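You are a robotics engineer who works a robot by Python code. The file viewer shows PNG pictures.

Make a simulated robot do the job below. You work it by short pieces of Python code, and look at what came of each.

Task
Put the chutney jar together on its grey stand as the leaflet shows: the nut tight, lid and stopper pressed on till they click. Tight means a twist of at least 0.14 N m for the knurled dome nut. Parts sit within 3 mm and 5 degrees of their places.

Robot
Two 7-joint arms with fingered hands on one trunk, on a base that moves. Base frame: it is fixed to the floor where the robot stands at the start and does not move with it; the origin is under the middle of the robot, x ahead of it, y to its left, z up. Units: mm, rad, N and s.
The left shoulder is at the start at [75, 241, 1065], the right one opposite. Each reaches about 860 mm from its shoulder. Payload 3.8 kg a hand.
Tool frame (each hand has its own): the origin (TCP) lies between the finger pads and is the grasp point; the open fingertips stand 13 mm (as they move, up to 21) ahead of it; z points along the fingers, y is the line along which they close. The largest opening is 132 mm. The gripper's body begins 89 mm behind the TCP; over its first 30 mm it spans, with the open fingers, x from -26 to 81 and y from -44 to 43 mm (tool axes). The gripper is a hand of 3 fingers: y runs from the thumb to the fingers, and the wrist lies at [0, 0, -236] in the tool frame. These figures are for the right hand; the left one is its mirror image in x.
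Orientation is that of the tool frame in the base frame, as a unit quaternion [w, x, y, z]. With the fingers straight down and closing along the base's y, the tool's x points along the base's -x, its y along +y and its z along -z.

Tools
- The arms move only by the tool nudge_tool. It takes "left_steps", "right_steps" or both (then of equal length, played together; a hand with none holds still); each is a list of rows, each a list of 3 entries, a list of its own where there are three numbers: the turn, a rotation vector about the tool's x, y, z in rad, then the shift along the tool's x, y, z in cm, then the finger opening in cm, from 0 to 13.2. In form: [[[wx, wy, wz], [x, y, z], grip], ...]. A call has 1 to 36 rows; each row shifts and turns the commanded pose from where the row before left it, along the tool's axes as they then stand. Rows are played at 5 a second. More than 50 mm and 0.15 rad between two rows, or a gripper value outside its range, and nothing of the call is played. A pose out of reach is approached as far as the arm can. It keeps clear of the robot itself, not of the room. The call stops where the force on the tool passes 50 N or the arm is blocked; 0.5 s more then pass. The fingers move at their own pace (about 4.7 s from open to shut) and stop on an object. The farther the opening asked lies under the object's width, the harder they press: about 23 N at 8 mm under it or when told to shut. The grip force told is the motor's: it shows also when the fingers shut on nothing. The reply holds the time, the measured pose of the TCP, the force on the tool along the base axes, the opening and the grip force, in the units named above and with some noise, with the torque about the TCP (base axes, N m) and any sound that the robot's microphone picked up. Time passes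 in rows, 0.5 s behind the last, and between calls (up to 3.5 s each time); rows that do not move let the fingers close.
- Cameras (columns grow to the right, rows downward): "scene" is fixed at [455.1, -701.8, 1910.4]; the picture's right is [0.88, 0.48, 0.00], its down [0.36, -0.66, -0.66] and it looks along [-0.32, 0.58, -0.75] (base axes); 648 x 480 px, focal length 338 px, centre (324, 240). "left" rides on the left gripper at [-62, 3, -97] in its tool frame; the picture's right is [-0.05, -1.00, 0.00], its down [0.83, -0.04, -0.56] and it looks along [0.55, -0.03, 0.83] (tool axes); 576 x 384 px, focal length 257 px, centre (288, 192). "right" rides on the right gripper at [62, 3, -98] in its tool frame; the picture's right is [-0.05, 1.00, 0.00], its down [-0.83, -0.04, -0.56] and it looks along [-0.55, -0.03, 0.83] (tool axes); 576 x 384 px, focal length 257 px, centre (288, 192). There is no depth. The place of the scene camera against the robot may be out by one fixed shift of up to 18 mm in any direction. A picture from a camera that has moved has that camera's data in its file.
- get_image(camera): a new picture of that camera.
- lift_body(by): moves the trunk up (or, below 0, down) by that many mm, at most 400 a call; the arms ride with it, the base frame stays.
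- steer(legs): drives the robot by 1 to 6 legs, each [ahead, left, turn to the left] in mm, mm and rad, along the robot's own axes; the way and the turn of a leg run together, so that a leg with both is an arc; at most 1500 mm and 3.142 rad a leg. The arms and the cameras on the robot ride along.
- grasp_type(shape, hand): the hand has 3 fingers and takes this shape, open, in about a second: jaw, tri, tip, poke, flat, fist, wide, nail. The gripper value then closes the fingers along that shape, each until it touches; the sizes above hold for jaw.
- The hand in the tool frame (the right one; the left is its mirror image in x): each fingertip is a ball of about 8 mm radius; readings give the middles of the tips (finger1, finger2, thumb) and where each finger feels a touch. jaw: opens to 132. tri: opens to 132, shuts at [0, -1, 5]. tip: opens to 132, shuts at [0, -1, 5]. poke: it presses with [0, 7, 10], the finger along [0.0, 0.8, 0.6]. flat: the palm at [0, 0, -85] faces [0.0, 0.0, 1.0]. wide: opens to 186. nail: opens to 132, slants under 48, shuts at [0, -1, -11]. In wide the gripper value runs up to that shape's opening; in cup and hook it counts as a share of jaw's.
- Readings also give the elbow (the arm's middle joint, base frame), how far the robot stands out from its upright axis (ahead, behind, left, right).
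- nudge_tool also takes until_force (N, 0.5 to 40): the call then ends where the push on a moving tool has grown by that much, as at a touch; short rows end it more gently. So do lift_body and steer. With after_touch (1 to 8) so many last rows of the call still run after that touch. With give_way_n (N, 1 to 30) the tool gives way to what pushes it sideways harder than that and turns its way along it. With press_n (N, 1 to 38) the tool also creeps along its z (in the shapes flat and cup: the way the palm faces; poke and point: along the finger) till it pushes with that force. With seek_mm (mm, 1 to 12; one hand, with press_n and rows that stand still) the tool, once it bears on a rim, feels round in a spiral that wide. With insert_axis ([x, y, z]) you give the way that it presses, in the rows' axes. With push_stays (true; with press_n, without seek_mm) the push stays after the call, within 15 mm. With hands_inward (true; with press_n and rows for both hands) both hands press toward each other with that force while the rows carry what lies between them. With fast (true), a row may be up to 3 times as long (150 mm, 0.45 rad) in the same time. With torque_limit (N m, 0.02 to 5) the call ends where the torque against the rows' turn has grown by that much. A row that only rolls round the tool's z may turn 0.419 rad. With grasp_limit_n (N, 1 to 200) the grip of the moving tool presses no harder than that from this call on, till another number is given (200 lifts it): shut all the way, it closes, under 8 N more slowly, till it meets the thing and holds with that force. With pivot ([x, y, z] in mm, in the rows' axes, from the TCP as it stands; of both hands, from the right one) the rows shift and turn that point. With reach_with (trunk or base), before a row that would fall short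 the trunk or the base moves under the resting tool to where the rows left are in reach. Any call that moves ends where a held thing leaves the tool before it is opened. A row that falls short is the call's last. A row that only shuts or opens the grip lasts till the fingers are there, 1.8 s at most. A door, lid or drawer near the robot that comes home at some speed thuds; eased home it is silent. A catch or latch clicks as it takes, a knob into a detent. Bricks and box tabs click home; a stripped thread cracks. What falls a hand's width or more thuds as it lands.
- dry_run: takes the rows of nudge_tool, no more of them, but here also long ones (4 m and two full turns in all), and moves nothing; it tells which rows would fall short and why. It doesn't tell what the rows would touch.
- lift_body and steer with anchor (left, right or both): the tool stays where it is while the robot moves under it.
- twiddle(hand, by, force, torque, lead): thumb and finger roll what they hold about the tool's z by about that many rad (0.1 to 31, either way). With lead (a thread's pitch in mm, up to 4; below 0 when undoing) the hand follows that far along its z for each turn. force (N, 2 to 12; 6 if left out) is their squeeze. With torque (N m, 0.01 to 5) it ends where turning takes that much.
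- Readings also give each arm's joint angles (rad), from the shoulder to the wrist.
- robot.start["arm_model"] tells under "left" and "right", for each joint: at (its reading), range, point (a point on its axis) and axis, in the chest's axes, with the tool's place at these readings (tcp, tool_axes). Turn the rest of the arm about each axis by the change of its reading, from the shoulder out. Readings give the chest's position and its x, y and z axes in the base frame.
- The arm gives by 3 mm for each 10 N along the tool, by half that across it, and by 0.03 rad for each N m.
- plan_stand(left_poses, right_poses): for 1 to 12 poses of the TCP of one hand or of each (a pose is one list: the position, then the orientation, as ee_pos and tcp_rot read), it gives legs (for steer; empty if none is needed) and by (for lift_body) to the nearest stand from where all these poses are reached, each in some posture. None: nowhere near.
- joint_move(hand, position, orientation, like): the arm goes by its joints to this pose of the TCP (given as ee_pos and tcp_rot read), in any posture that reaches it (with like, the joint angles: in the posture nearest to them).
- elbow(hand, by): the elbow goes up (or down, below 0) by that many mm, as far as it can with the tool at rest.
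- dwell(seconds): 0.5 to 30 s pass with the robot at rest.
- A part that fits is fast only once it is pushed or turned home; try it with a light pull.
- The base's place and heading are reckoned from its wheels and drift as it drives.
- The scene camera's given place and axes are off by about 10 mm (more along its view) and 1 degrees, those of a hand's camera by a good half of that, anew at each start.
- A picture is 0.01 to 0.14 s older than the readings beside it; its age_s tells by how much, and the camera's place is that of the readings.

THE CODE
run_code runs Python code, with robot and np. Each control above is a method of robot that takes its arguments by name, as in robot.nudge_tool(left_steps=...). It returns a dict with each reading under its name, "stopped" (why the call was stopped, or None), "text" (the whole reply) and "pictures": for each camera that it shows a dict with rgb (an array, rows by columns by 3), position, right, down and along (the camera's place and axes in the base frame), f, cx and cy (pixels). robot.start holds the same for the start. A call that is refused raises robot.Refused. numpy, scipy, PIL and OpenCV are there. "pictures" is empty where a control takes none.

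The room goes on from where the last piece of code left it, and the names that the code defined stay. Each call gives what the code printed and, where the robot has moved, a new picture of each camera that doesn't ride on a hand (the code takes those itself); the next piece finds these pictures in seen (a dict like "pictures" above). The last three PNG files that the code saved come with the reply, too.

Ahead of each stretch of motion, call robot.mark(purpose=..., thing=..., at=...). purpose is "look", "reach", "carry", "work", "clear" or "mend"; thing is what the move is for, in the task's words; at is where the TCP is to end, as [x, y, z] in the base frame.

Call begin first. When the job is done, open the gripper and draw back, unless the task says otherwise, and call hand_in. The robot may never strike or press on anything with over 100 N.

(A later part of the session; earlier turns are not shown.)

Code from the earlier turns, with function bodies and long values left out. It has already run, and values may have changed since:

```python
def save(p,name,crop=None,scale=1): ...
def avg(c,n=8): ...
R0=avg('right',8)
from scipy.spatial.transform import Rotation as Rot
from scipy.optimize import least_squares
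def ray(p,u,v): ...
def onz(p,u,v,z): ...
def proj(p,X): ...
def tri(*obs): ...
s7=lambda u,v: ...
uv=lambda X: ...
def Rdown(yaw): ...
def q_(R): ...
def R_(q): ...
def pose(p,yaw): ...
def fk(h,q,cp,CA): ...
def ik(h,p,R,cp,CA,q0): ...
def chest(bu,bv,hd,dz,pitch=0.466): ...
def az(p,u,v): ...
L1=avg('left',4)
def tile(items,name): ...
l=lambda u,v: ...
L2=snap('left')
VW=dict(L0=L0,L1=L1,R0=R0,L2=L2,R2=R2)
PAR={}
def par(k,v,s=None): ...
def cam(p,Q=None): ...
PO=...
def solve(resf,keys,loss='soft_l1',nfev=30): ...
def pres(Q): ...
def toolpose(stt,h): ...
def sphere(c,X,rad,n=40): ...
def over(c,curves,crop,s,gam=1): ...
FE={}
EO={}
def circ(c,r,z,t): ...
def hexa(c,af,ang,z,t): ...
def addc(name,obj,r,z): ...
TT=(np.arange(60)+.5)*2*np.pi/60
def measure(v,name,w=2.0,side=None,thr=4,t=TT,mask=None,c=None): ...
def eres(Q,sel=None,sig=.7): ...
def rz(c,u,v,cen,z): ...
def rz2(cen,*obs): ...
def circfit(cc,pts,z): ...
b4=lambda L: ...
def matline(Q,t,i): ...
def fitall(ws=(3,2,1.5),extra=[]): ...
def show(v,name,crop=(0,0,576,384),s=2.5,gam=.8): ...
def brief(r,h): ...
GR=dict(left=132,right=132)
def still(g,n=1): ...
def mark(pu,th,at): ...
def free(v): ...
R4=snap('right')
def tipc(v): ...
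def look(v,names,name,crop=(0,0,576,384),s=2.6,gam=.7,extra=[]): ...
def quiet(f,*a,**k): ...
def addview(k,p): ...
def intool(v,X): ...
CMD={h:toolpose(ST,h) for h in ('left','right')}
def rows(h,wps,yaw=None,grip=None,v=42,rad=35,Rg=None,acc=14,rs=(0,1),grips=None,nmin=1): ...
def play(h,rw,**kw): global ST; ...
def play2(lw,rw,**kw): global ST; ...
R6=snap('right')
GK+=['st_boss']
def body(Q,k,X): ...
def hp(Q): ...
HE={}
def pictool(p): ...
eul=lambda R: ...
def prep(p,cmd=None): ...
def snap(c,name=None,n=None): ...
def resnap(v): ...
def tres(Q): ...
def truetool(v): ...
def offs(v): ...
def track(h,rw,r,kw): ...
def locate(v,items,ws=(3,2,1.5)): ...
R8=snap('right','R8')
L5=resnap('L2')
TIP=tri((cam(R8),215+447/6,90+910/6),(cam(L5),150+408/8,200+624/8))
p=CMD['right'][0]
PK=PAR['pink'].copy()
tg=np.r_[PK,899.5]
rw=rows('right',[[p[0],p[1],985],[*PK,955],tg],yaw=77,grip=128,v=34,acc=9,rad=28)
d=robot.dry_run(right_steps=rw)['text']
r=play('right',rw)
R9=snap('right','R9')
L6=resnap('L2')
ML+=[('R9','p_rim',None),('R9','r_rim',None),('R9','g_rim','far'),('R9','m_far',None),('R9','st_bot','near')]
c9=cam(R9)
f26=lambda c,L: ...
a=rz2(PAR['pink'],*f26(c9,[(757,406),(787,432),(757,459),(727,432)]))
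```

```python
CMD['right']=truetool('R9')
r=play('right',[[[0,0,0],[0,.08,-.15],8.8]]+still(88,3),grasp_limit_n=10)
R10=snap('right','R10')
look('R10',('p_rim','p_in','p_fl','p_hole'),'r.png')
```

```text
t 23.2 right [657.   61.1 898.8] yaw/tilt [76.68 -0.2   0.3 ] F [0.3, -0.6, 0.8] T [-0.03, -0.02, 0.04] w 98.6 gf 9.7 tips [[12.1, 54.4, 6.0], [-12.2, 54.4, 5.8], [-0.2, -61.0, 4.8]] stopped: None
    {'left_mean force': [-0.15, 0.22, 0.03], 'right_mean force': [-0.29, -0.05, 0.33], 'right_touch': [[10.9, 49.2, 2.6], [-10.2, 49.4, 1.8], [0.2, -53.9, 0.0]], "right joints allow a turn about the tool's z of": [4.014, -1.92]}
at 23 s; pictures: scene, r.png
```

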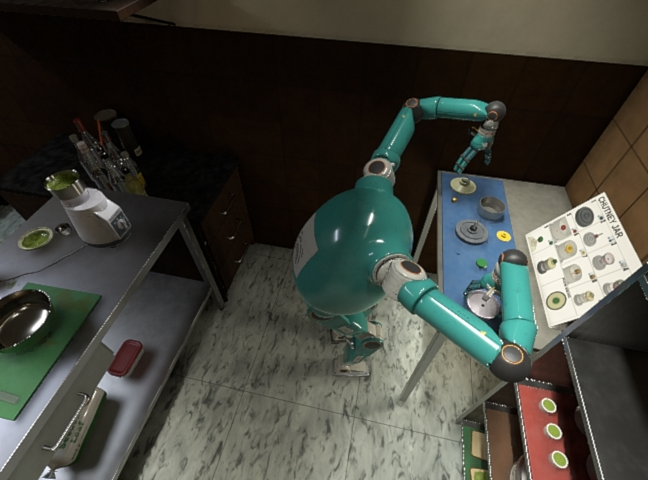

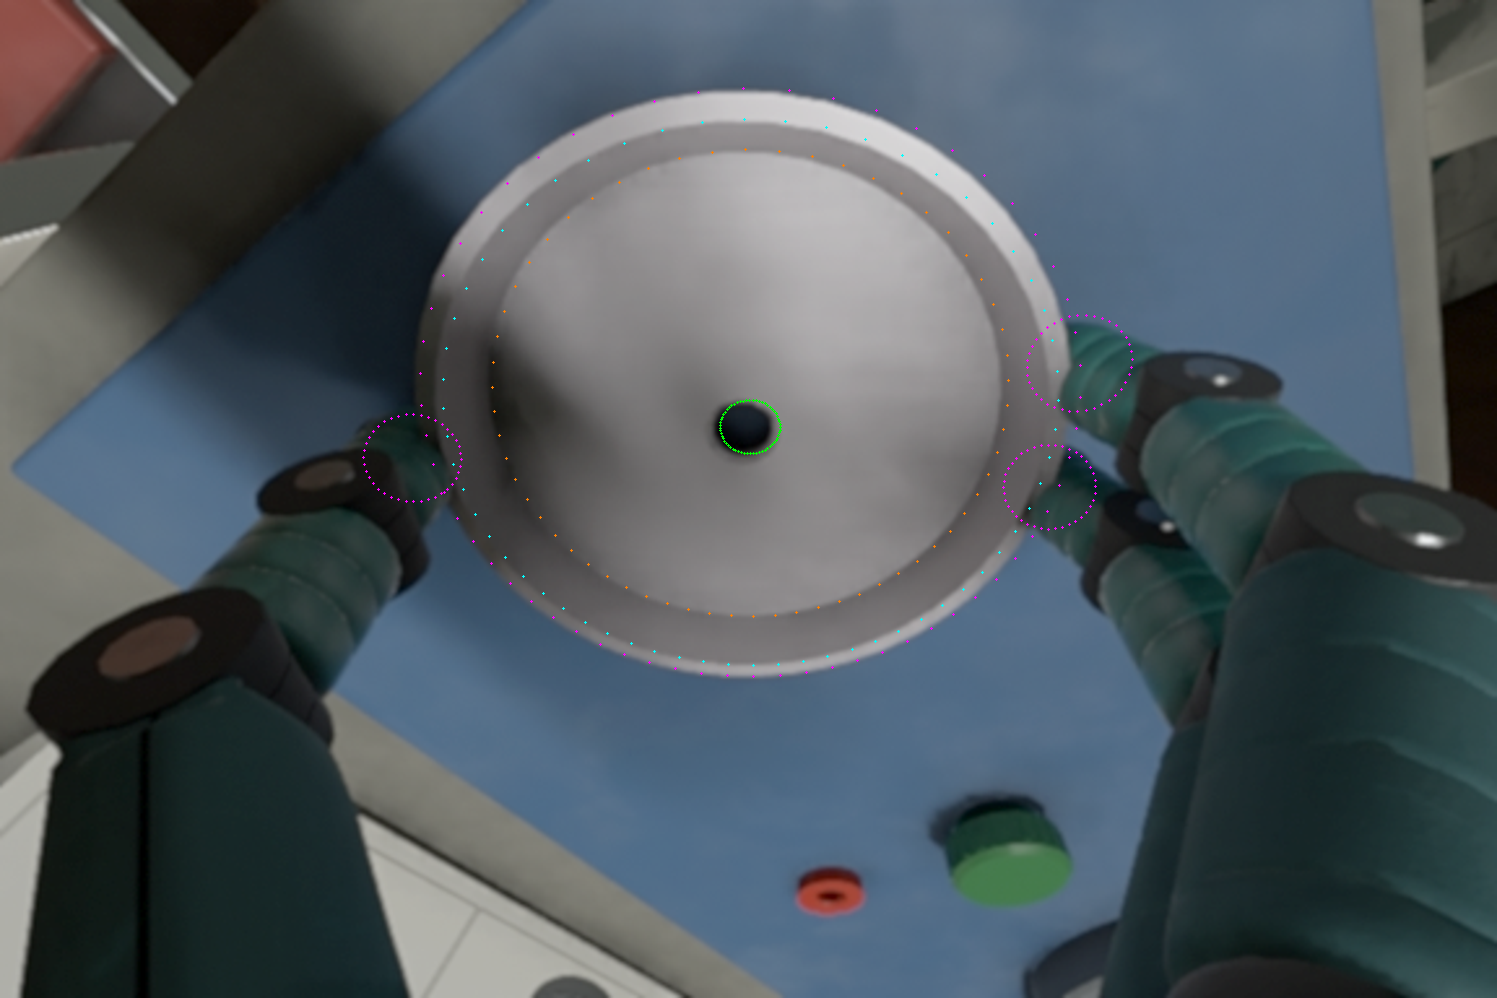

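```python
VW.pop('R10')
SC=PAR['stand'].copy(); p,R=CMD['right']; c=np.r_[SC,0]-R.apply([0,-1,0])
mark('carry','jar base',[*SC,916])
r=play('right',rows('right',[[p[0],p[1],960],[620,200,1003],[c[0],c[1],1003],[c[0],c[1],966]],yaw=77,v=38,acc=9,rad=22))
R11=snap('right','R11');L7=resnap('L2')
look('R11',('b_rim','y_rim','m_far','l_rim','r_rim','st_rim'),'r.png')
save(over(cam(L7),[FE['st_hex'](PAR,TT),np.array([[*PAR['stand'],z] for z in (943.5,)])],(120,190,280,380),6,.6),'l.png')
```

```text
t 26.7 right [549.9 401.1 966.4] yaw/tilt [77.25 -0.16 -0.02] F [-1.0, -1.4, 0.2] T [-0.01, 0.08, 0.01] w 94.5 gf 10.2 tips [[11.6, 53.0, 5.1], [-11.8, 52.8, 5.5], [-0.2, -61.0, 4.8]] stopped: None
    {'right_touch': [[9.3, 49.2, 1.9], [-10.0, 48.9, 1.0], [0.4, -53.2, 0.1]], "right joints allow a turn about the tool's z of": [4.014, -1.92]}
at 27 s; pictures: scene, r.png, l.png
```

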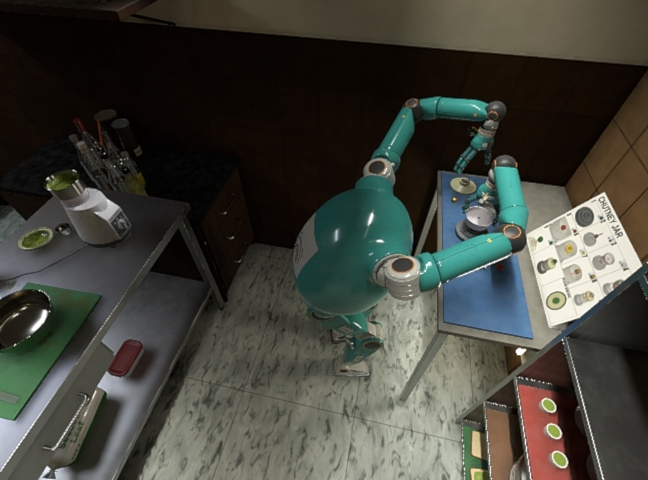

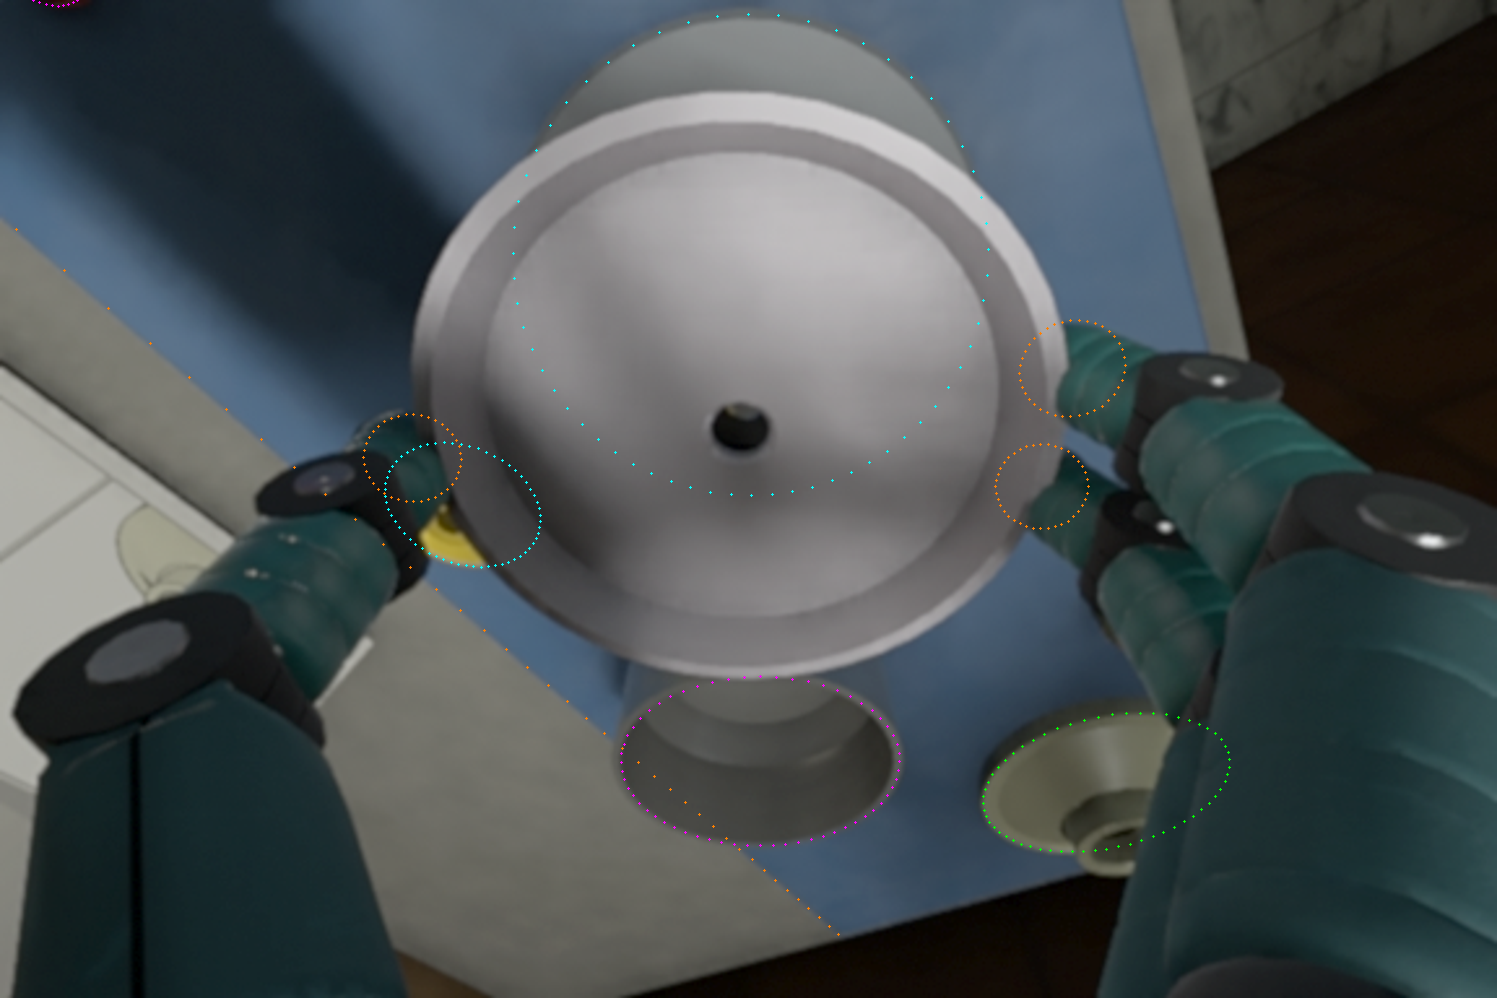

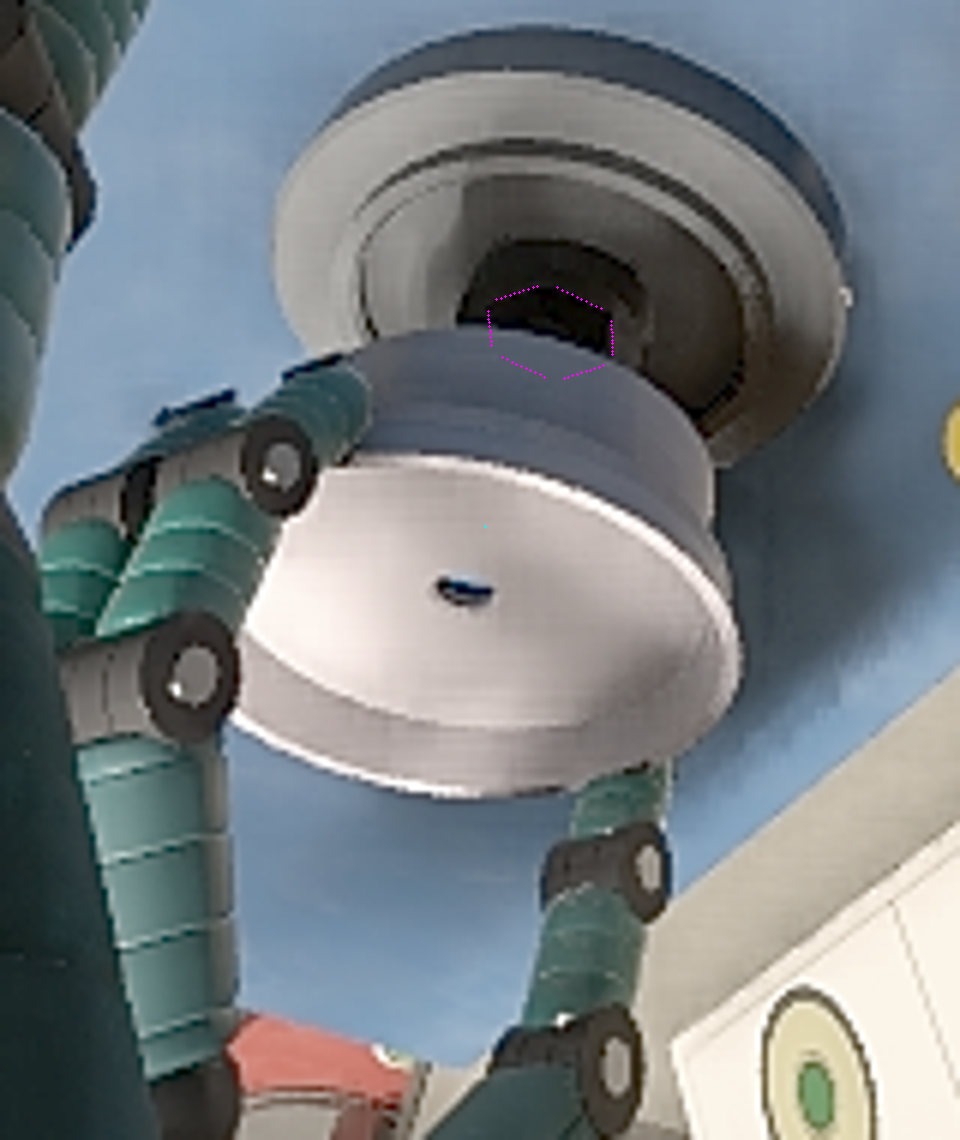

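```python
locate('R11',[('b_rim','far'),('m_far',None),('l_rim','far'),('st_bot','near')])
VW['Lx']=L7
def fitheld(key,c0,circs,views,ws=(4,2.5,1.5),tilt=.03,extra=None,thr=4):
    par(key,[*c0,0,0,0],[10,10,10,tilt,tilt,1e-4]);ns=[]
    for i,(r_,z_) in enumerate(circs):
        FE[key+str(i)]=lambda Q,t,r_=r_,z_=z_:body(Q,key,circ([0,0],r_,z_,t));ns.append(key+str(i))
    for w in ws:
        for v,i,s_ in views: measure(v,key+str(i),w,s_,mask=free(v),thr=thr)
        sd,_=solve(lambda Q:np.r_[eres(Q,lambda v,n:n in ns,.7),extra(Q) if extra else []],[key])
    print(key,PAR[key][:3],np.degrees(PAR[key][3:5]),'sd',sd[key][:3],{v+n:(len(EO[v,n][0]),round(float(np.median(np.abs(eres(PAR,lambda a,b:(a,b)==(v,n),1)))),2)) for v,n in EO if n in ns and len(EO[v,n][0])})
    for k in [k for k in EO if k[1] in ns]: EO.pop(k)
    return ns
t,R=truetool('R11')
PC=[(53.5,10.1),(50.2,10),(45.6,0),(5.4,-1.8)]
ns=fitheld('hp',t+R.apply([0,-2,8.5]),PC,[('R11',i,None) for i in range(4)])
ns=fitheld('hp',t+R.apply([0,-2,8.5]),PC,[('R11',i,None) for i in range(4)]+[('Lx',0,None),('Lx',2,'far')])
print(PAR['stand'],TIP[0],intool('R11',PAR['hp'][:3]))
look('R11',ns,'r.png',(260,135,310,185),16,.5,extra=[circ(PAR['stand'],3,943.8,TT)])
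```

```text
R11 tool [548.466 400.608 967.075] [77.2  -0.09 -0.05] off (array([-1.366, -0.174,  0.799]), array([ 0.019, -0.015,  0.023])) sd [0.52  0.497 0.735] {'b_rim': 29, 'm_far': 29, 'l_rim': 12, 'st_bot': 0}
hp [550.721 399.888 958.641] [0.327 0.913] sd [0.037 0.035 0.092] {'R11hp0': (51, 0.21), 'R11hp1': (53, 0.2), 'R11hp2': (58, 0.19), 'R11hp3': (60, 0.2)}
hp [550.74  399.937 958.462] [0.521 0.911] sd [0.036 0.032 0.066] {'R11hp0': (51, 0.25), 'R11hp1': (53, 0.26), 'R11hp2': (58, 0.12), 'R11hp3': (60, 0.25), 'Lxhp0': (39, 0.34), 'Lxhp2': (22, 0.23)}
[550.611 400.795] [551.188 401.132 943.931] [ 0.146 -2.351  8.618]
at 27 s; pictures: r.png
```

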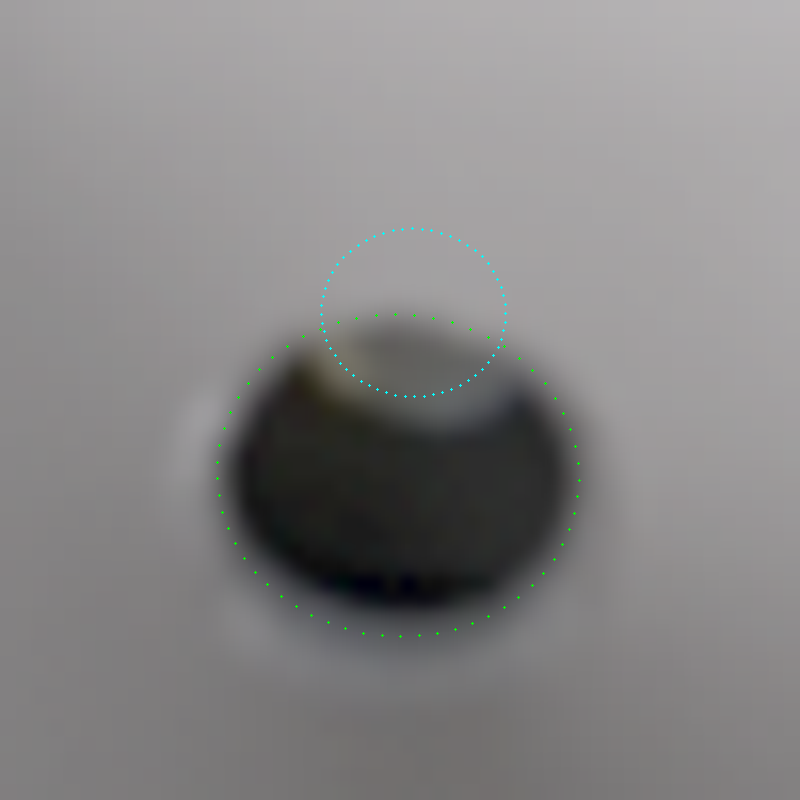

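```python
def align(v,key,target,dz0,dz1,vv=5,grip=None):
    h=VW[v]['cam'];t,R=truetool(v);CMD[h]=(t,R)
    D=Rot.from_rotvec(-PAR[key][3:]*[1,1,0]); c=t+D.apply(PAR[key][:3]-t); d=np.r_[np.array(target)-c[:2],0]
    rw=rows(h,[t+d-[0,0,dz0]],Rg=D*R,v=vv,acc=vv,grip=grip)
    n=int(np.ceil((dz1-dz0)/vv)); dd=(D*R).inv().apply([0,0,-(dz1-dz0)/n/10]).tolist() if n else 0
    print('shift',d)
    return rw+[[[0,0,0],dd,rw[-1][2]]]*n
r=play('right',align('R11','hp',[550.6,401.1],5,54),until_force=4)
R12=snap('right','R12');VW['Lx']=resnap('L2')
locate('R12',[('b_rim','far'),('m_far',None),('l_rim','far')])
t,R=truetool('R12')
ns=fitheld('hp',t+R.apply([0,-2.3,8.5]),PC,[('R12',i,None) for i in range(3)]+[('Lx',0,None),('Lx',2,'far')])
look('R12',ns,'r.png')
save(over(cam(VW['Lx']),[],(120,190,280,380),6,.6),'l.png')
```

```text
shift [-0.277  1.241  0.   ]
t 29.8 right [548.6 402.3 918.1] yaw/tilt [77.08 -1.   -0.52] F [0.8, -0.2, -0.9] T [0.02, -0.02, -0.02] w 93.7 gf 10.2 tips [[11.6, 53.0, 5.1], [-11.8, 52.8, 5.5], [0.0, -61.0, 3.6]] stopped: stopped in row 12 (right hand): the force on the tool changed by as much as was asked; the commanded pose now lies on the row's line, as far along as the tool got
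    {'right_touch': [[10.0, 48.1, 1.8], [-10.4, 48.2, 1.6], [-0.1, -53.7, -1.1]], "right joints allow a turn about the tool's z of": [4.014, -1.92], 'stopped in row 12 (right hand)': "the force on the tool changed by as much as was asked; the commanded pose now lies on the row's line, as far along as the tool got"}
R12 tool [547.178 401.573 918.647] [77.22 -1.03 -0.56] off (array([-1.189, -0.287,  0.6  ]), array([-0.024, -0.045,  0.055])) sd [0.502 0.519 0.617] {'b_rim': 29, 'm_far': 15, 'l_rim': 9}
hp [549.349 400.767 911.554] [0.219 0.407] sd [0.042 0.033 0.08 ] {'R12hp0': (47, 0.17), 'R12hp1': (52, 0.2), 'R12hp2': (59, 0.14), 'Lxhp0': (35, 0.28), 'Lxhp2': (21, 0.19)}
at 30 s; pictures: scene, r.png, l.png
```

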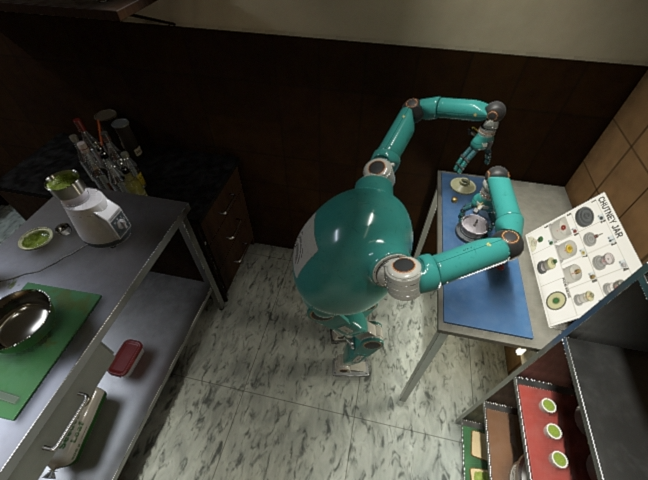

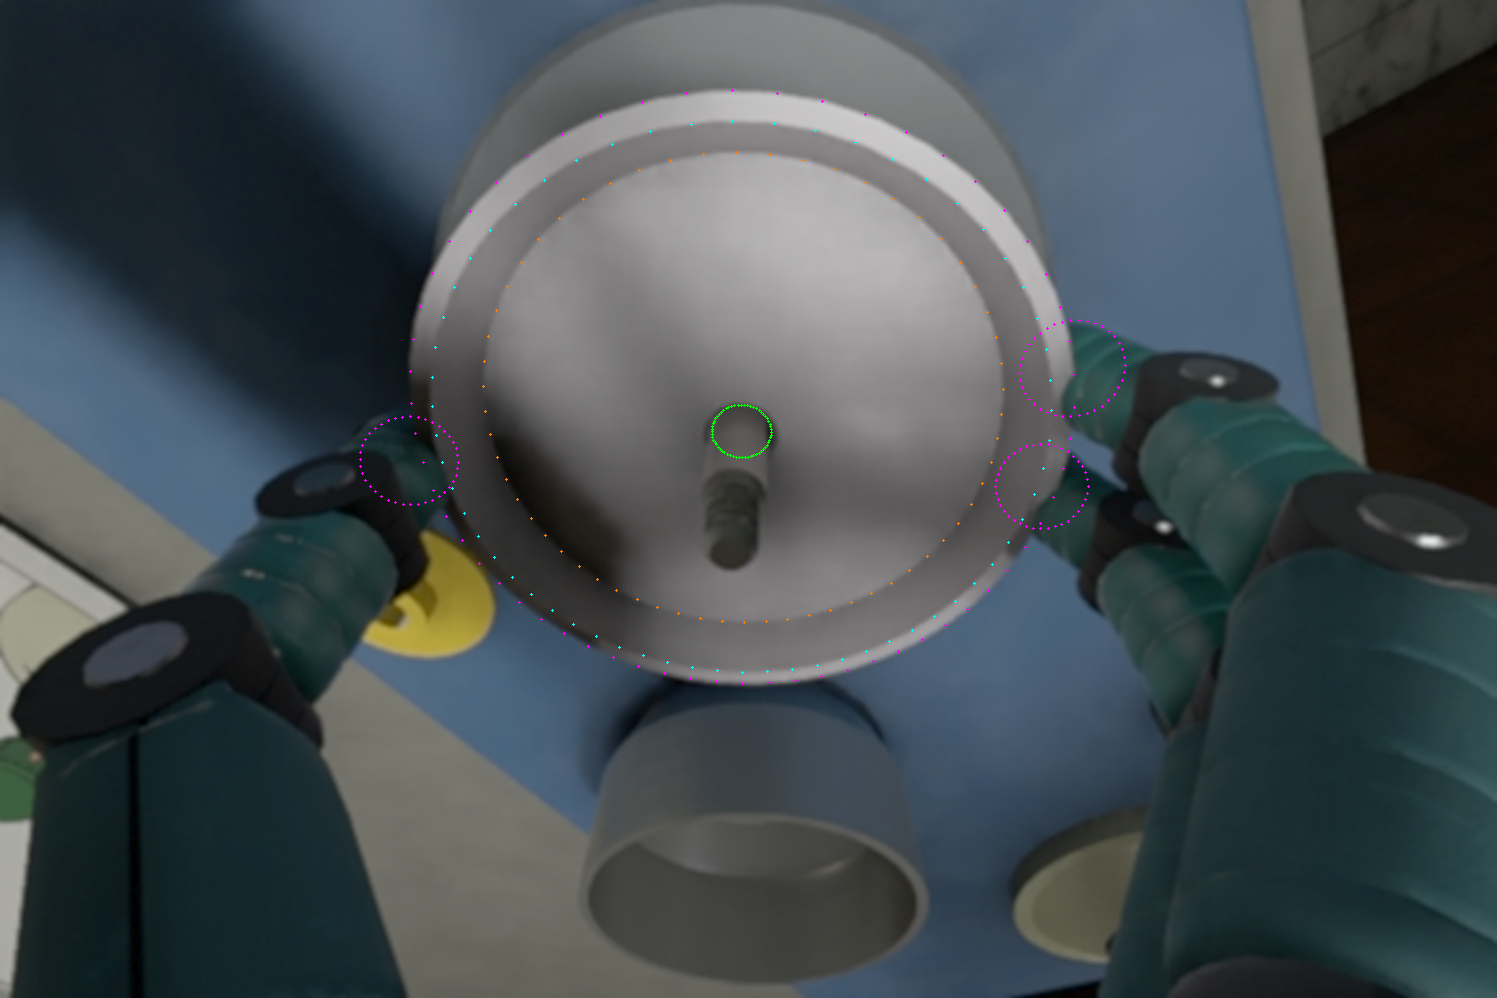

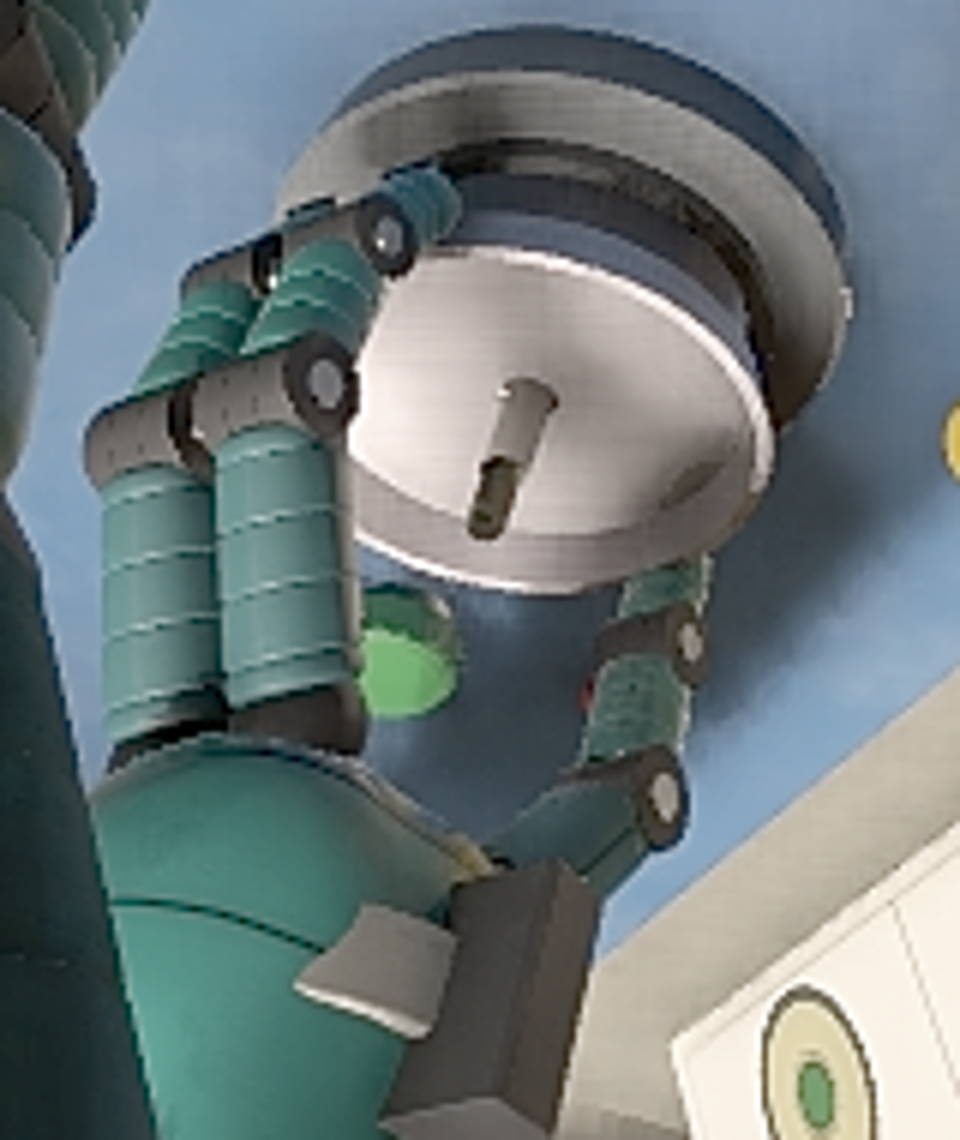

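```python
c2=cam(L2);c6=cam(R6);c1=cam(L1);S_=PAR['stand']
def zat(c,u,v,cen,r_,z0=885): return least_squares(lambda z:np.linalg.norm(onz(c,u,v,z[0])[:2]-cen)-r_,[z0]).x[0]
print('boss foot',zat(c2,120+550/6,190+240/6,S_,21.2),zat(c6,235+485/9,100+78/9,S_,21.2),'boss top',zat(c2,120+548/6,190+265/6,S_,21.2))
print('ring in top',rz2(S_,(c6,195+565/6,40+103/6),(c2,120+570/6,190+445/6),(c2,120+530/6,190+175/6),(c1,270+188/4,220/4),(c1,270+608/4,120/4),(c1,270+370/4,410/4),(c6,195+55/6,40+570/6),(c6,195+1072/6,40+550/6)))
print('ring in foot',[zat(c2,120+570/6,190+437/6,S_,r_) for r_ in (43.5,44.5)])
print('ring out top',rz2(S_,(c6,195+565/6,40+28/6),(c2,120+530/6,190+156/6),(c1,270+168/4,220/4),(c6,195+2/6,40+570/6)))
Lx=VW['Lx']
a=over(cam(L6),[circ(S_,43,884.9,TT),circ(S_,43,882.4,TT)],(160,200,270,290),8,.5);b=over(cam(Lx),[body(PAR,'hp',circ([0,0],43,-26.7,TT))],(160,200,270,290),8,.4)
save(np.hstack([a,b]),'a.png')
print(tri((cam(R12),731/2.6,553/2.6),(cam(Lx),120+485/6,190+528/6)))
```

```text
boss foot 884.1077818232054 882.476601654938 boss top 891.8654553937962
ring in top (array([ 44.2, 887.2]), array([ 1. , -1.6, -1.8, -0.1, -0.5,  0.7,  1.1,  1.1]))
ring in foot [np.float64(884.0581847591259), np.float64(883.2304095223898)]
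ring out top (array([ 49.3, 889.2]), array([ 0.9, -0. , -0.8, -0.1]))
(array([550.091, 401.373, 944.18 ]), [array([-0.4,  0.3]), array([-0.1, -0.1])])
at 30 s; pictures: a.png
```

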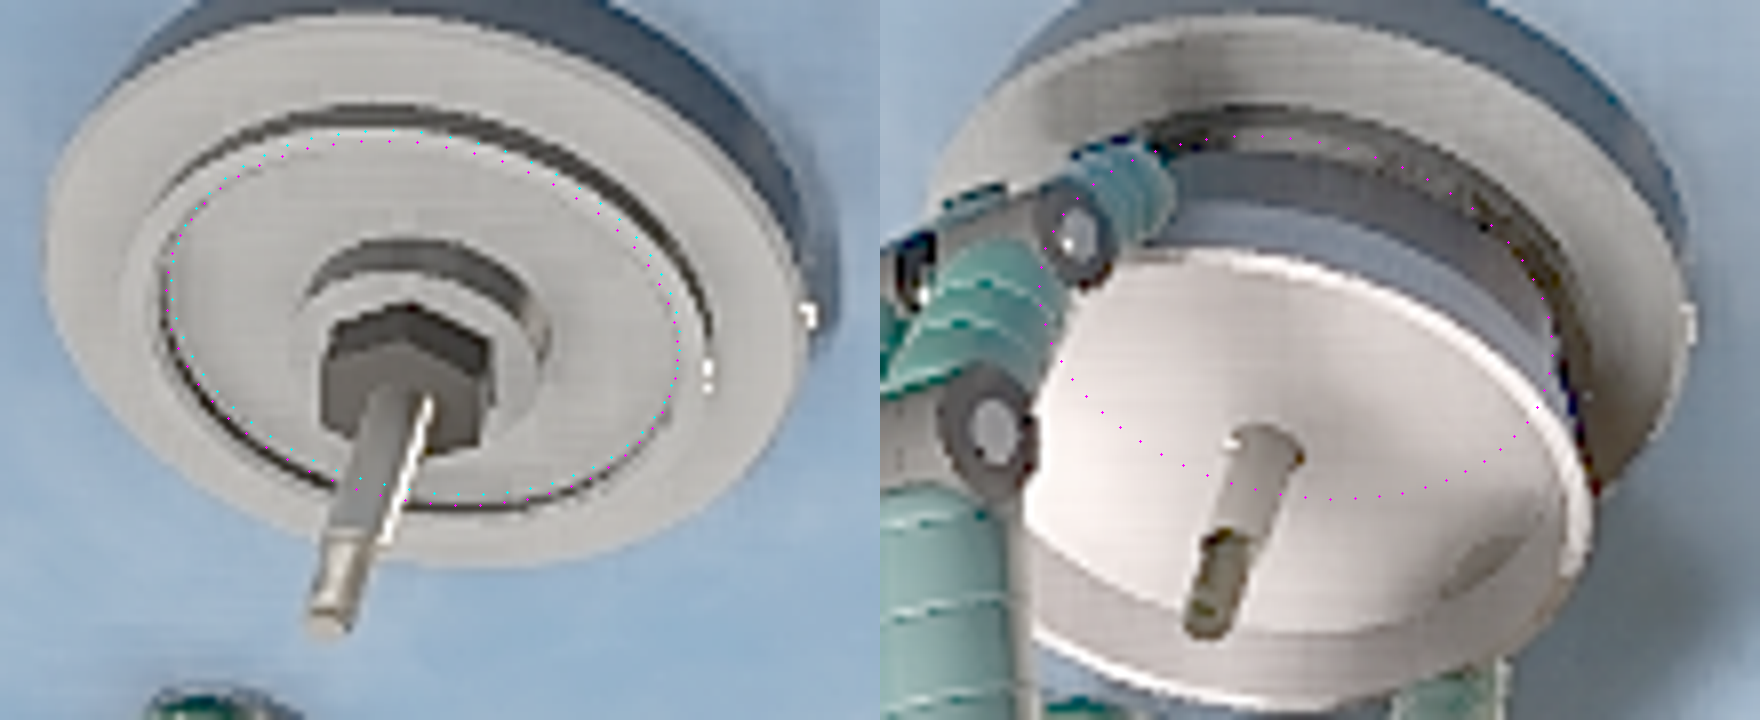

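```python
def toolcam(h):
    p=dict(cam=h,rgb=None,f=257.4,cx=288.,cy=192.);A=HE[h][1].as_matrix();p.update(position=HE[h][0],right=A[:,0],down=A[:,1],along=A[:,2]);return cam(p)
def onx(c,u,v,x): d=ray(c,u,v);return c['position']+d*(x-c['position'][0])/d[0]
c12=cam(R12);cx_=cam(VW['Lx'])
for a,b in (((1210,372),(388,237)),((1415,522),(325,380))):
    X,e=tri((c12,a[0]/2.6,a[1]/2.6),(cx_,120+b[0]/6,190+b[1]/6));print(intool('R12',X),e)
tc=toolcam('right')
for nm,L in (('34',[((1033,364),21),((975,372),21),((1094,376),21),((1258,492),23),((1152,485),23),((1366,515),23),((508,466),9),((447,485),9),((571,458),9),((264,607),11)]),
             ('20',[((971,364),21),((1029,374),21),((1190,482),23),((547,463),9),((486,478),9),((305,596),11)]),
             ('94',[((1210,372),21),((1415,522),23),((324,481),9),((137,652),11)])):
    print(nm,[onx(tc,u/2.6,v/2.6,x).round(1) for (u,v),x in L])
c4=cam(R4)
def onaxis(c,u,v,cen):
    d=ray(c,u,v);t=(cen-c['position'][:2])@d[:2]/(d[:2]@d[:2]);X=c['position']+t*d;return round(X[2],1),round(np.linalg.norm(X[:2]-cen),1)
print('shoulder',[onaxis(c4,200+u/6,110+v/6,PAR['spin']) for u,v in ((488,690),(662,680),(507,740),(655,730),(505,840),(660,835),(528,872),(643,872))])
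print('nut',onaxis(c2,220+48/4,390/4,PAR['pnut'][:2]),onaxis(c2,220+162/4,400/4,PAR['pnut'][:2]))
print('bowl',[onaxis(c12,u/2.6,v/2.6,PAR['bowl']) for u,v in ((580,895),(929,905),(600,790),(905,785),(625,738),(880,738))])
```

```text
[ 4.193 59.952 -0.863] [array([-35.3,  20.1]), array([-13.3,  -1.9])]
[  3.612  58.972 -38.656] [array([-61.6,  22.1]), array([-16.1,  -0.7])]
34 [array([ 21. ,  38.6, -13.6]), array([ 21. ,  30.3, -15.4]), array([ 21. ,  44.7, -18.2]), array([ 23. ,  46.1, -48.4]), array([ 23. ,  37.6, -46.7]), array([ 23. ,  52.6, -52.4]), array([  9. , -35.7, -14.8]), array([  9. , -43. , -19.4]), array([  9. , -26.7, -13.2]), array([ 11. , -52.1, -45.9])]
20 [array([ 21. ,  30.5, -12.7]), array([ 21. ,  36.9, -16.8]), array([ 23. ,  41.2, -46.4]), array([  9. , -30. , -14.4]), array([  9. , -37.9, -17.9]), array([ 11. , -48.5, -44.4])]
94 [array([ 21. ,  59.3, -18.5]), array([ 23. ,  55.7, -53.6]), array([  9. , -61.9, -17. ]), array([ 11. , -61.3, -52. ])]
shoulder [(np.float64(911.4), np.float64(5.3)), (np.float64(910.8), np.float64(4.8)), (np.float64(915.5), np.float64(4.2)), (np.float64(915.0), np.float64(4.2)), (np.float64(923.0), np.float64(4.1)), (np.float64(922.9), np.float64(4.0)), (np.float64(925.1), np.float64(2.9)), (np.float64(925.2), np.float64(2.9))]
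nut (np.float64(897.5), np.float64(11.1)) (np.float64(856.6), np.float64(13.9))
bowl [(np.float64(919.9), np.float64(52.3)), (np.float64(920.3), np.float64(52.9)), (np.float64(886.5), np.float64(53.4)), (np.float64(881.8), np.float64(52.5)), (np.float64(864.4), np.float64(48.7)), (np.float64(861.3), np.float64(46.8))]
at 30 s; pictures: none, as the robot has not moved
```

```python
mark('clear','jar base',CMD['right'][0]+[0,0,60])
ST=robot.grasp_type(shape='nail',hand='right'); brief(ST,'right'); GR['right']=132
assert ST['right_width']>115
CMD['right']=truetool('R12');CMD['left']=truetool('L2')
p=CMD['right'][0];RD=PAR['red'].copy();BW=PAR['bowl'].copy()
rw=rows('right',[[p[0],p[1],985],[*RD,965],[*RD,905]],yaw=55,v=26,acc=9,rad=25,rs=(.2,1),grips=lambda f:132 if f<.22 else 37)
lw=rows('left',[[*BW,985],[*BW,913]],yaw=140,grip=126,v=22,acc=5,rad=40,nmin=len(rw));print(len(rw),len(lw))
mark('reach','steel bowl',[*BW,913])
r=play2(lw,rw);print(uv(np.array(r['right_elbow'])),uv(np.array(r['left_elbow'])))
L8=snap('left','L8');R13=snap('right','R13')
PAR['hp']=np.r_[PAR['stand'],910.5,0,0,0]
look('L8',['b_rim','y_rim','m_far','r_rim','st_rim','hp0'],'l.png')
look('R13',['b_rim','y_rim','m_far','r_rim','st_rim','g_rim','hp0'],'r.png')
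```

```text
t 30.7 right [548.7 402.4 918.6] yaw/tilt [77.08 -1.   -0.52] F [0.2, 0.5, 0.1] T [-0.01, -0.02, -0.02] w 128.0 gf 0.1 tips [[12.3, 73.6, 4.7], [-12.2, 73.7, 4.8], [0.1, -72.3, 4.5]] stopped: None
14 14
t 34.0 left [590.5 556.8 913.1] yaw/tilt [140.12   0.04  -0.11] F [0.4, 0.1, 0.1] T [-0.04, -0.03, -0.02] w 125.2 gf 0.1 tips [[-11.2, 70.7, 4.7], [11.8, 71.3, 4.6], [0.0, -71.2, 4.1]] stopped: None
    {"left joints allow a turn about the tool's z of": [4.014, -1.92], "right joints allow a turn about the tool's z of": [3.84, -2.094]}
t 34.0 right [689.5 281.6 903.9] yaw/tilt [55.03  0.05  0.1 ] F [-0.2, 0.3, 0.2] T [-0.03, -0.01, 0.04] w 37.7 gf 0.0 tips [[12.1, 26.8, -11.3], [-12.5, 26.6, -11.6], [-0.4, -27.9, -12.1]] stopped: None
    {"left joints allow a turn about the tool's z of": [4.014, -1.92], "right joints allow a turn about the tool's z of": [3.84, -2.094]}
[ 681. -208. 1115.] [ 436.  476. 1168.]
at 34 s; pictures: scene, l.png, r.png
```

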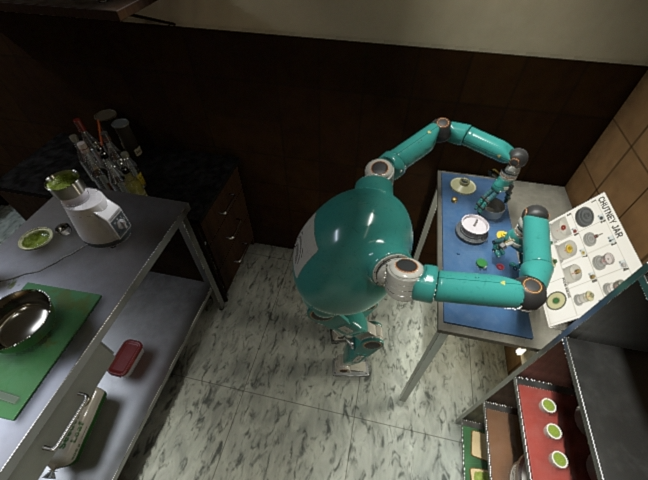

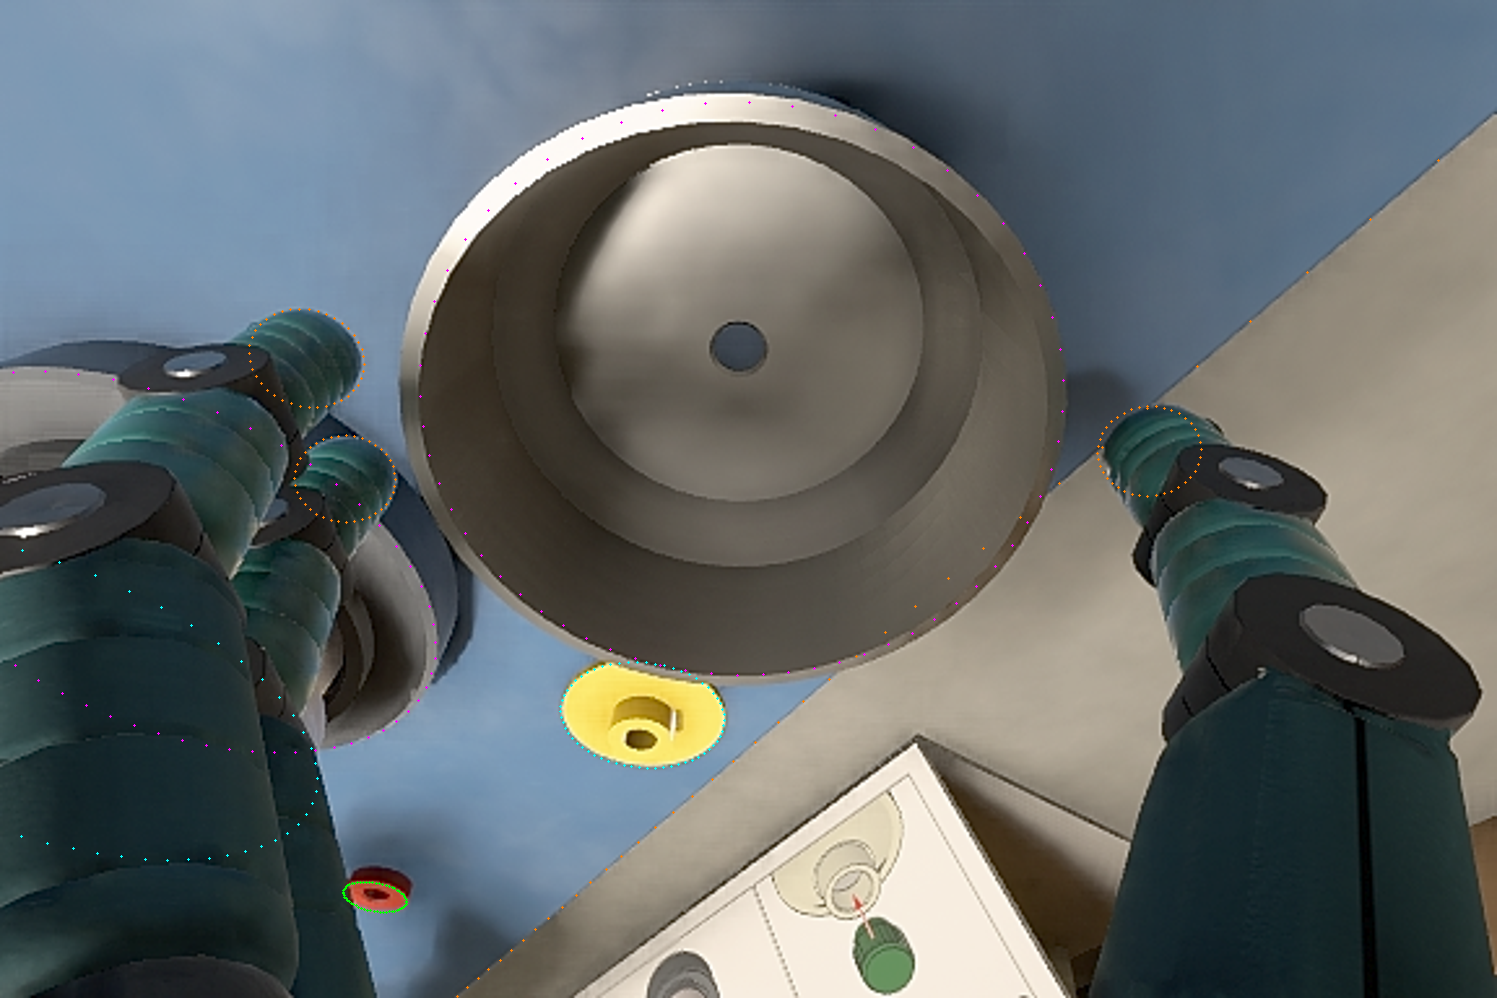

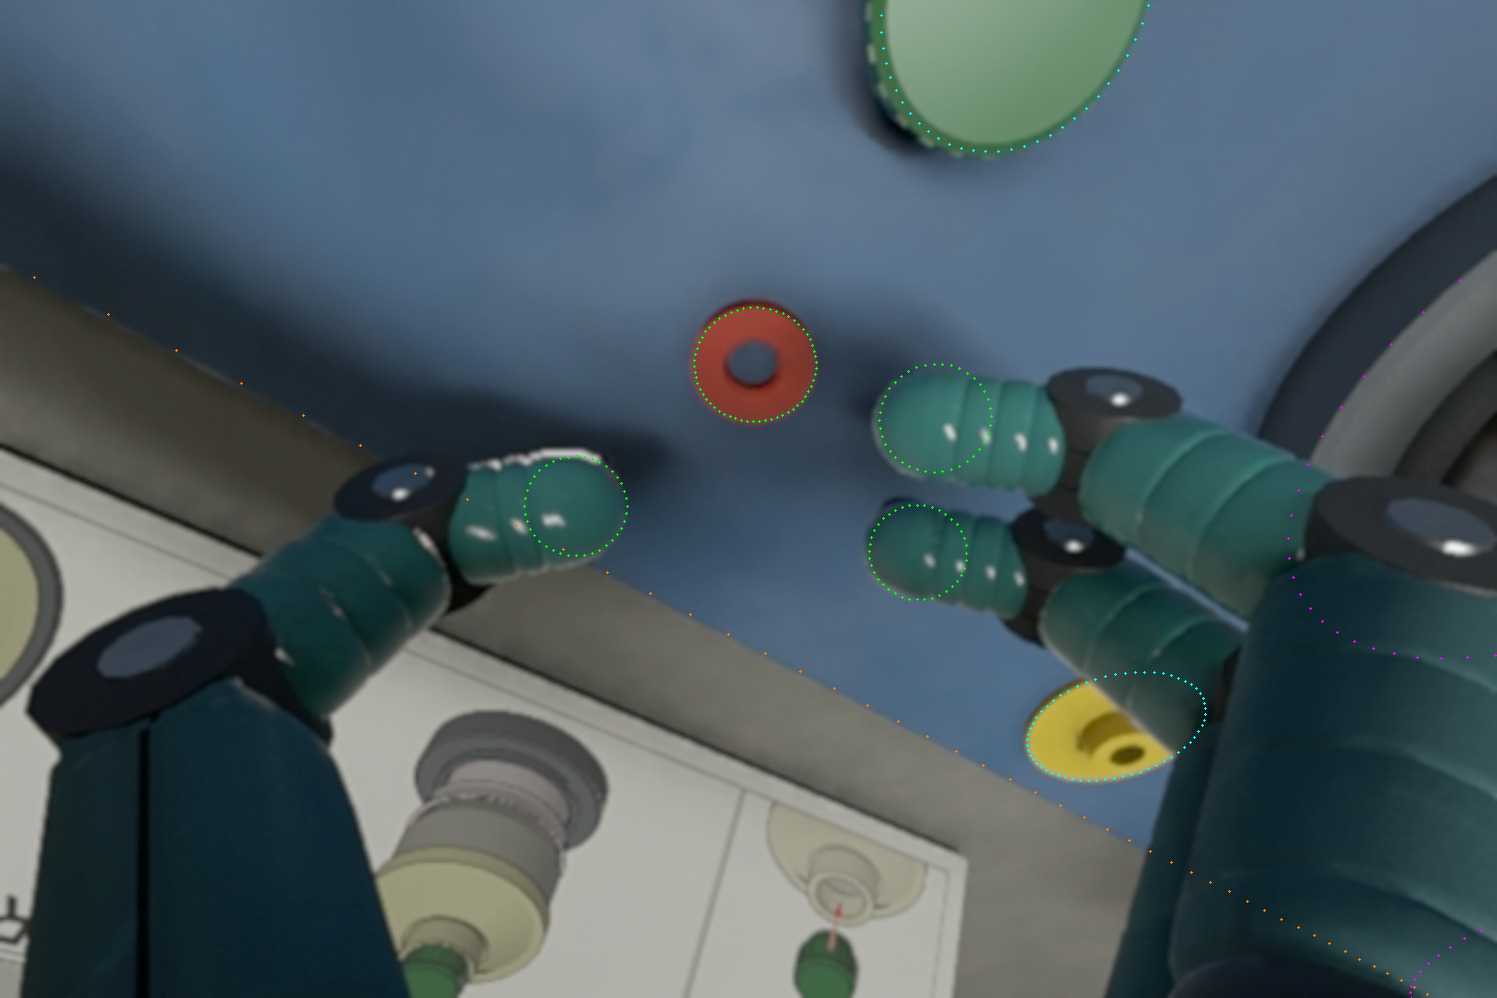

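```python
VW.pop('Lx')
ML=[m for m in ML if m[1]!='b_rim']; EO.clear()
c8=cam(L8)
for z in (917.5,919,920.5): print(z,circfit(c8,[(u/2.6,v/2.6) for u,v in [(735,93),(1069,390),(740,686),(400,390)]],z),circfit(c8,[(u/2.6,v/2.6) for u,v in [(735,121),(1049,390),(740,675),(420,390)]],z))
for z in (866,867.5): print(z,circfit(c8,[(u/2.6,v/2.6) for u,v in [(738,144),(924,320),(738,501),(555,320)]],z),circfit(c8,[(u/2.6,v/2.6) for u,v in [(739,320),(768,347),(739,376),(710,347)]],z))
o=circfit(c8,[(u/2.6,v/2.6) for u,v in [(735,93),(1069,390),(740,686),(400,390)]],919)[0]
i_=circfit(c8,[(u/2.6,v/2.6) for u,v in [(735,121),(1049,390),(740,675),(420,390)]],919)[0]
par('bowl',o[:2]);addc('b_rim','bowl',o[2],919);par('b_in',[i_[2]]);FE['b_in']=lambda Q,t:circ(Q['bowl'],Q['b_in'][0],Q['b_rim'][1],t)
f_=circfit(c8,[(u/2.6,v/2.6) for u,v in [(738,144),(924,320),(738,501),(555,320)]],866.5)[0];addc('b_fl','bowl',f_[2],866.5)
GK+=['b_in','b_fl']
PO['bhole']=dict(L2=(220+409/4,787/4),L8=(739/2.6,348/2.6));par('pbhole',[*o[:2],866.5])
PO['yhole']['L8']=(641/2.6,740/2.6);PO['yhole']['R13']=(1128/2.6,755/2.6)
ML+=[('L8','b_rim',None),('L8','b_in',None),('L8','b_fl',None),('L2','b_fl','far'),('L2','b_rim','near'),('L8','y_rim',None),('L8','r_rim',None),('L8','m_far',None),('L8','st_bot','near'),
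 ('R13','r_rim',None),('R13','y_rim',None),('R13','m_far',None),('R13','st_bot','near'),('R6','b_in','far'),('R11','b_in','far'),('R12','b_in','far'),('R11','m_far',None),('R12','m_far',None),('R11','l_rim','far'),('R12','l_rim','far')]
quiet(fitall,(2.5,2,1.5))
for k in ['left','right','pbhole','pyhole']+GK: print(k,PAR[k])
for v in VW: print(v,offs(v))
print(intool('L8',np.r_[PAR['bowl'],PAR['b_rim'][1]]))
look('L8',['b_rim','b_in','b_fl','y_rim','m_far','r_rim'],'l.png')
```

```text
917.5 (array([590.127, 555.589,  52.888]), np.float64(0.04852231857821465)) (array([589.956, 555.738,  49.817]), np.float64(0.14332973225651813))
919 (array([589.431, 556.18 ,  52.044]), np.float64(0.047748020240263145)) (array([589.262, 556.327,  49.022]), np.float64(0.1410425379589384))
920.5 (array([588.735, 556.772,  51.2  ]), np.float64(0.046973721896939935)) (array([588.569, 556.916,  48.227]), np.float64(0.13875534366895437))
866 (array([589.744, 555.799,  41.57 ]), np.float64(0.0350518599477212)) (array([589.48 , 555.852,   6.633]), np.float64(0.03307862635636205))
867.5 (array([589.298, 556.179,  41.142]), np.float64(0.03469049875221941)) (array([589.037, 556.231,   6.565]), np.float64(0.032737607943508884))
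left [ 1.97   5.86   3.007 -0.002 -0.01   0.008]
right [-0.397  3.707  1.592 -0.006  0.001 -0.005]
pbhole [589.862 555.383 865.427]
pyhole [672.089 450.584 875.091]
zm [864.214]
stand [550.841 400.975]
st_rim [ 64.442 880.834]
st_hex [ 27.125   0.807 891.533]
yel [672.147 450.509]
y_rim [ 27.24 866.43]
red [687.53  280.685]
r_rim [ 13.075 869.075]
grn [620.458 254.172]
g_rim [ 19.213 883.171]
spin [575.12 224.27]
sp_hex [ 25.997   0.213 880.456]
bowl [589.922 555.484]
b_rim [ 52.287 918.724]
lid [449.005 680.402]
l_rim [ 57.172 873.596]
pink [657.721  60.912]
p_rim [ 53.507 901.133]
mat [  0.285 530.758 811.375]
st_boss [ 21.27 891.  ]
b_in [49.391]
b_fl [ 41.452 866.588]
L0 (array([-0.206,  0.248,  0.182]), array([ 0.04 ,  0.025, -0.021]))
L1 (array([-0.121,  0.257,  0.238]), array([ 0.011,  0.026, -0.009]))
R0 (array([ 0.274, -0.342, -0.288]), array([ 0.055, -0.029, -0.024]))
L2 (array([ 0.392, -0.317,  0.013]), array([ 0.013, -0.081, -0.008]))
R2 (array([ 0.066, -0.273, -0.829]), array([-0.029, -0.066, -0.073]))
R3 (array([-0.106,  0.339,  0.093]), array([ 0.059, -0.046, -0.015]))
R4 (array([-0.076,  0.275, -0.418]), array([ 0.024, -0.059,  0.069]))
R6 (array([0.44 , 0.131, 1.234]), array([-0.144,  0.044, -0.006]))
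R9 (array([ 0.191, -0.428, -0.014]), array([-0.066,  0.008,  0.002]))
R11 (array([-0.46 ,  0.092,  0.105]), array([0.023, 0.002, 0.022]))
R12 (array([-0.428,  0.165,  0.23 ]), array([ 0.027, -0.006,  0.027]))
L8 (array([ 0.23 , -0.259,  0.201]), array([-0.03 ,  0.038,  0.013]))
R13 (array([-0.006,  0.185, -0.553]), array([-0.027,  0.033,  0.004]))
[ 1.096  1.161 -5.069]
at 34 s; pictures: l.png
```

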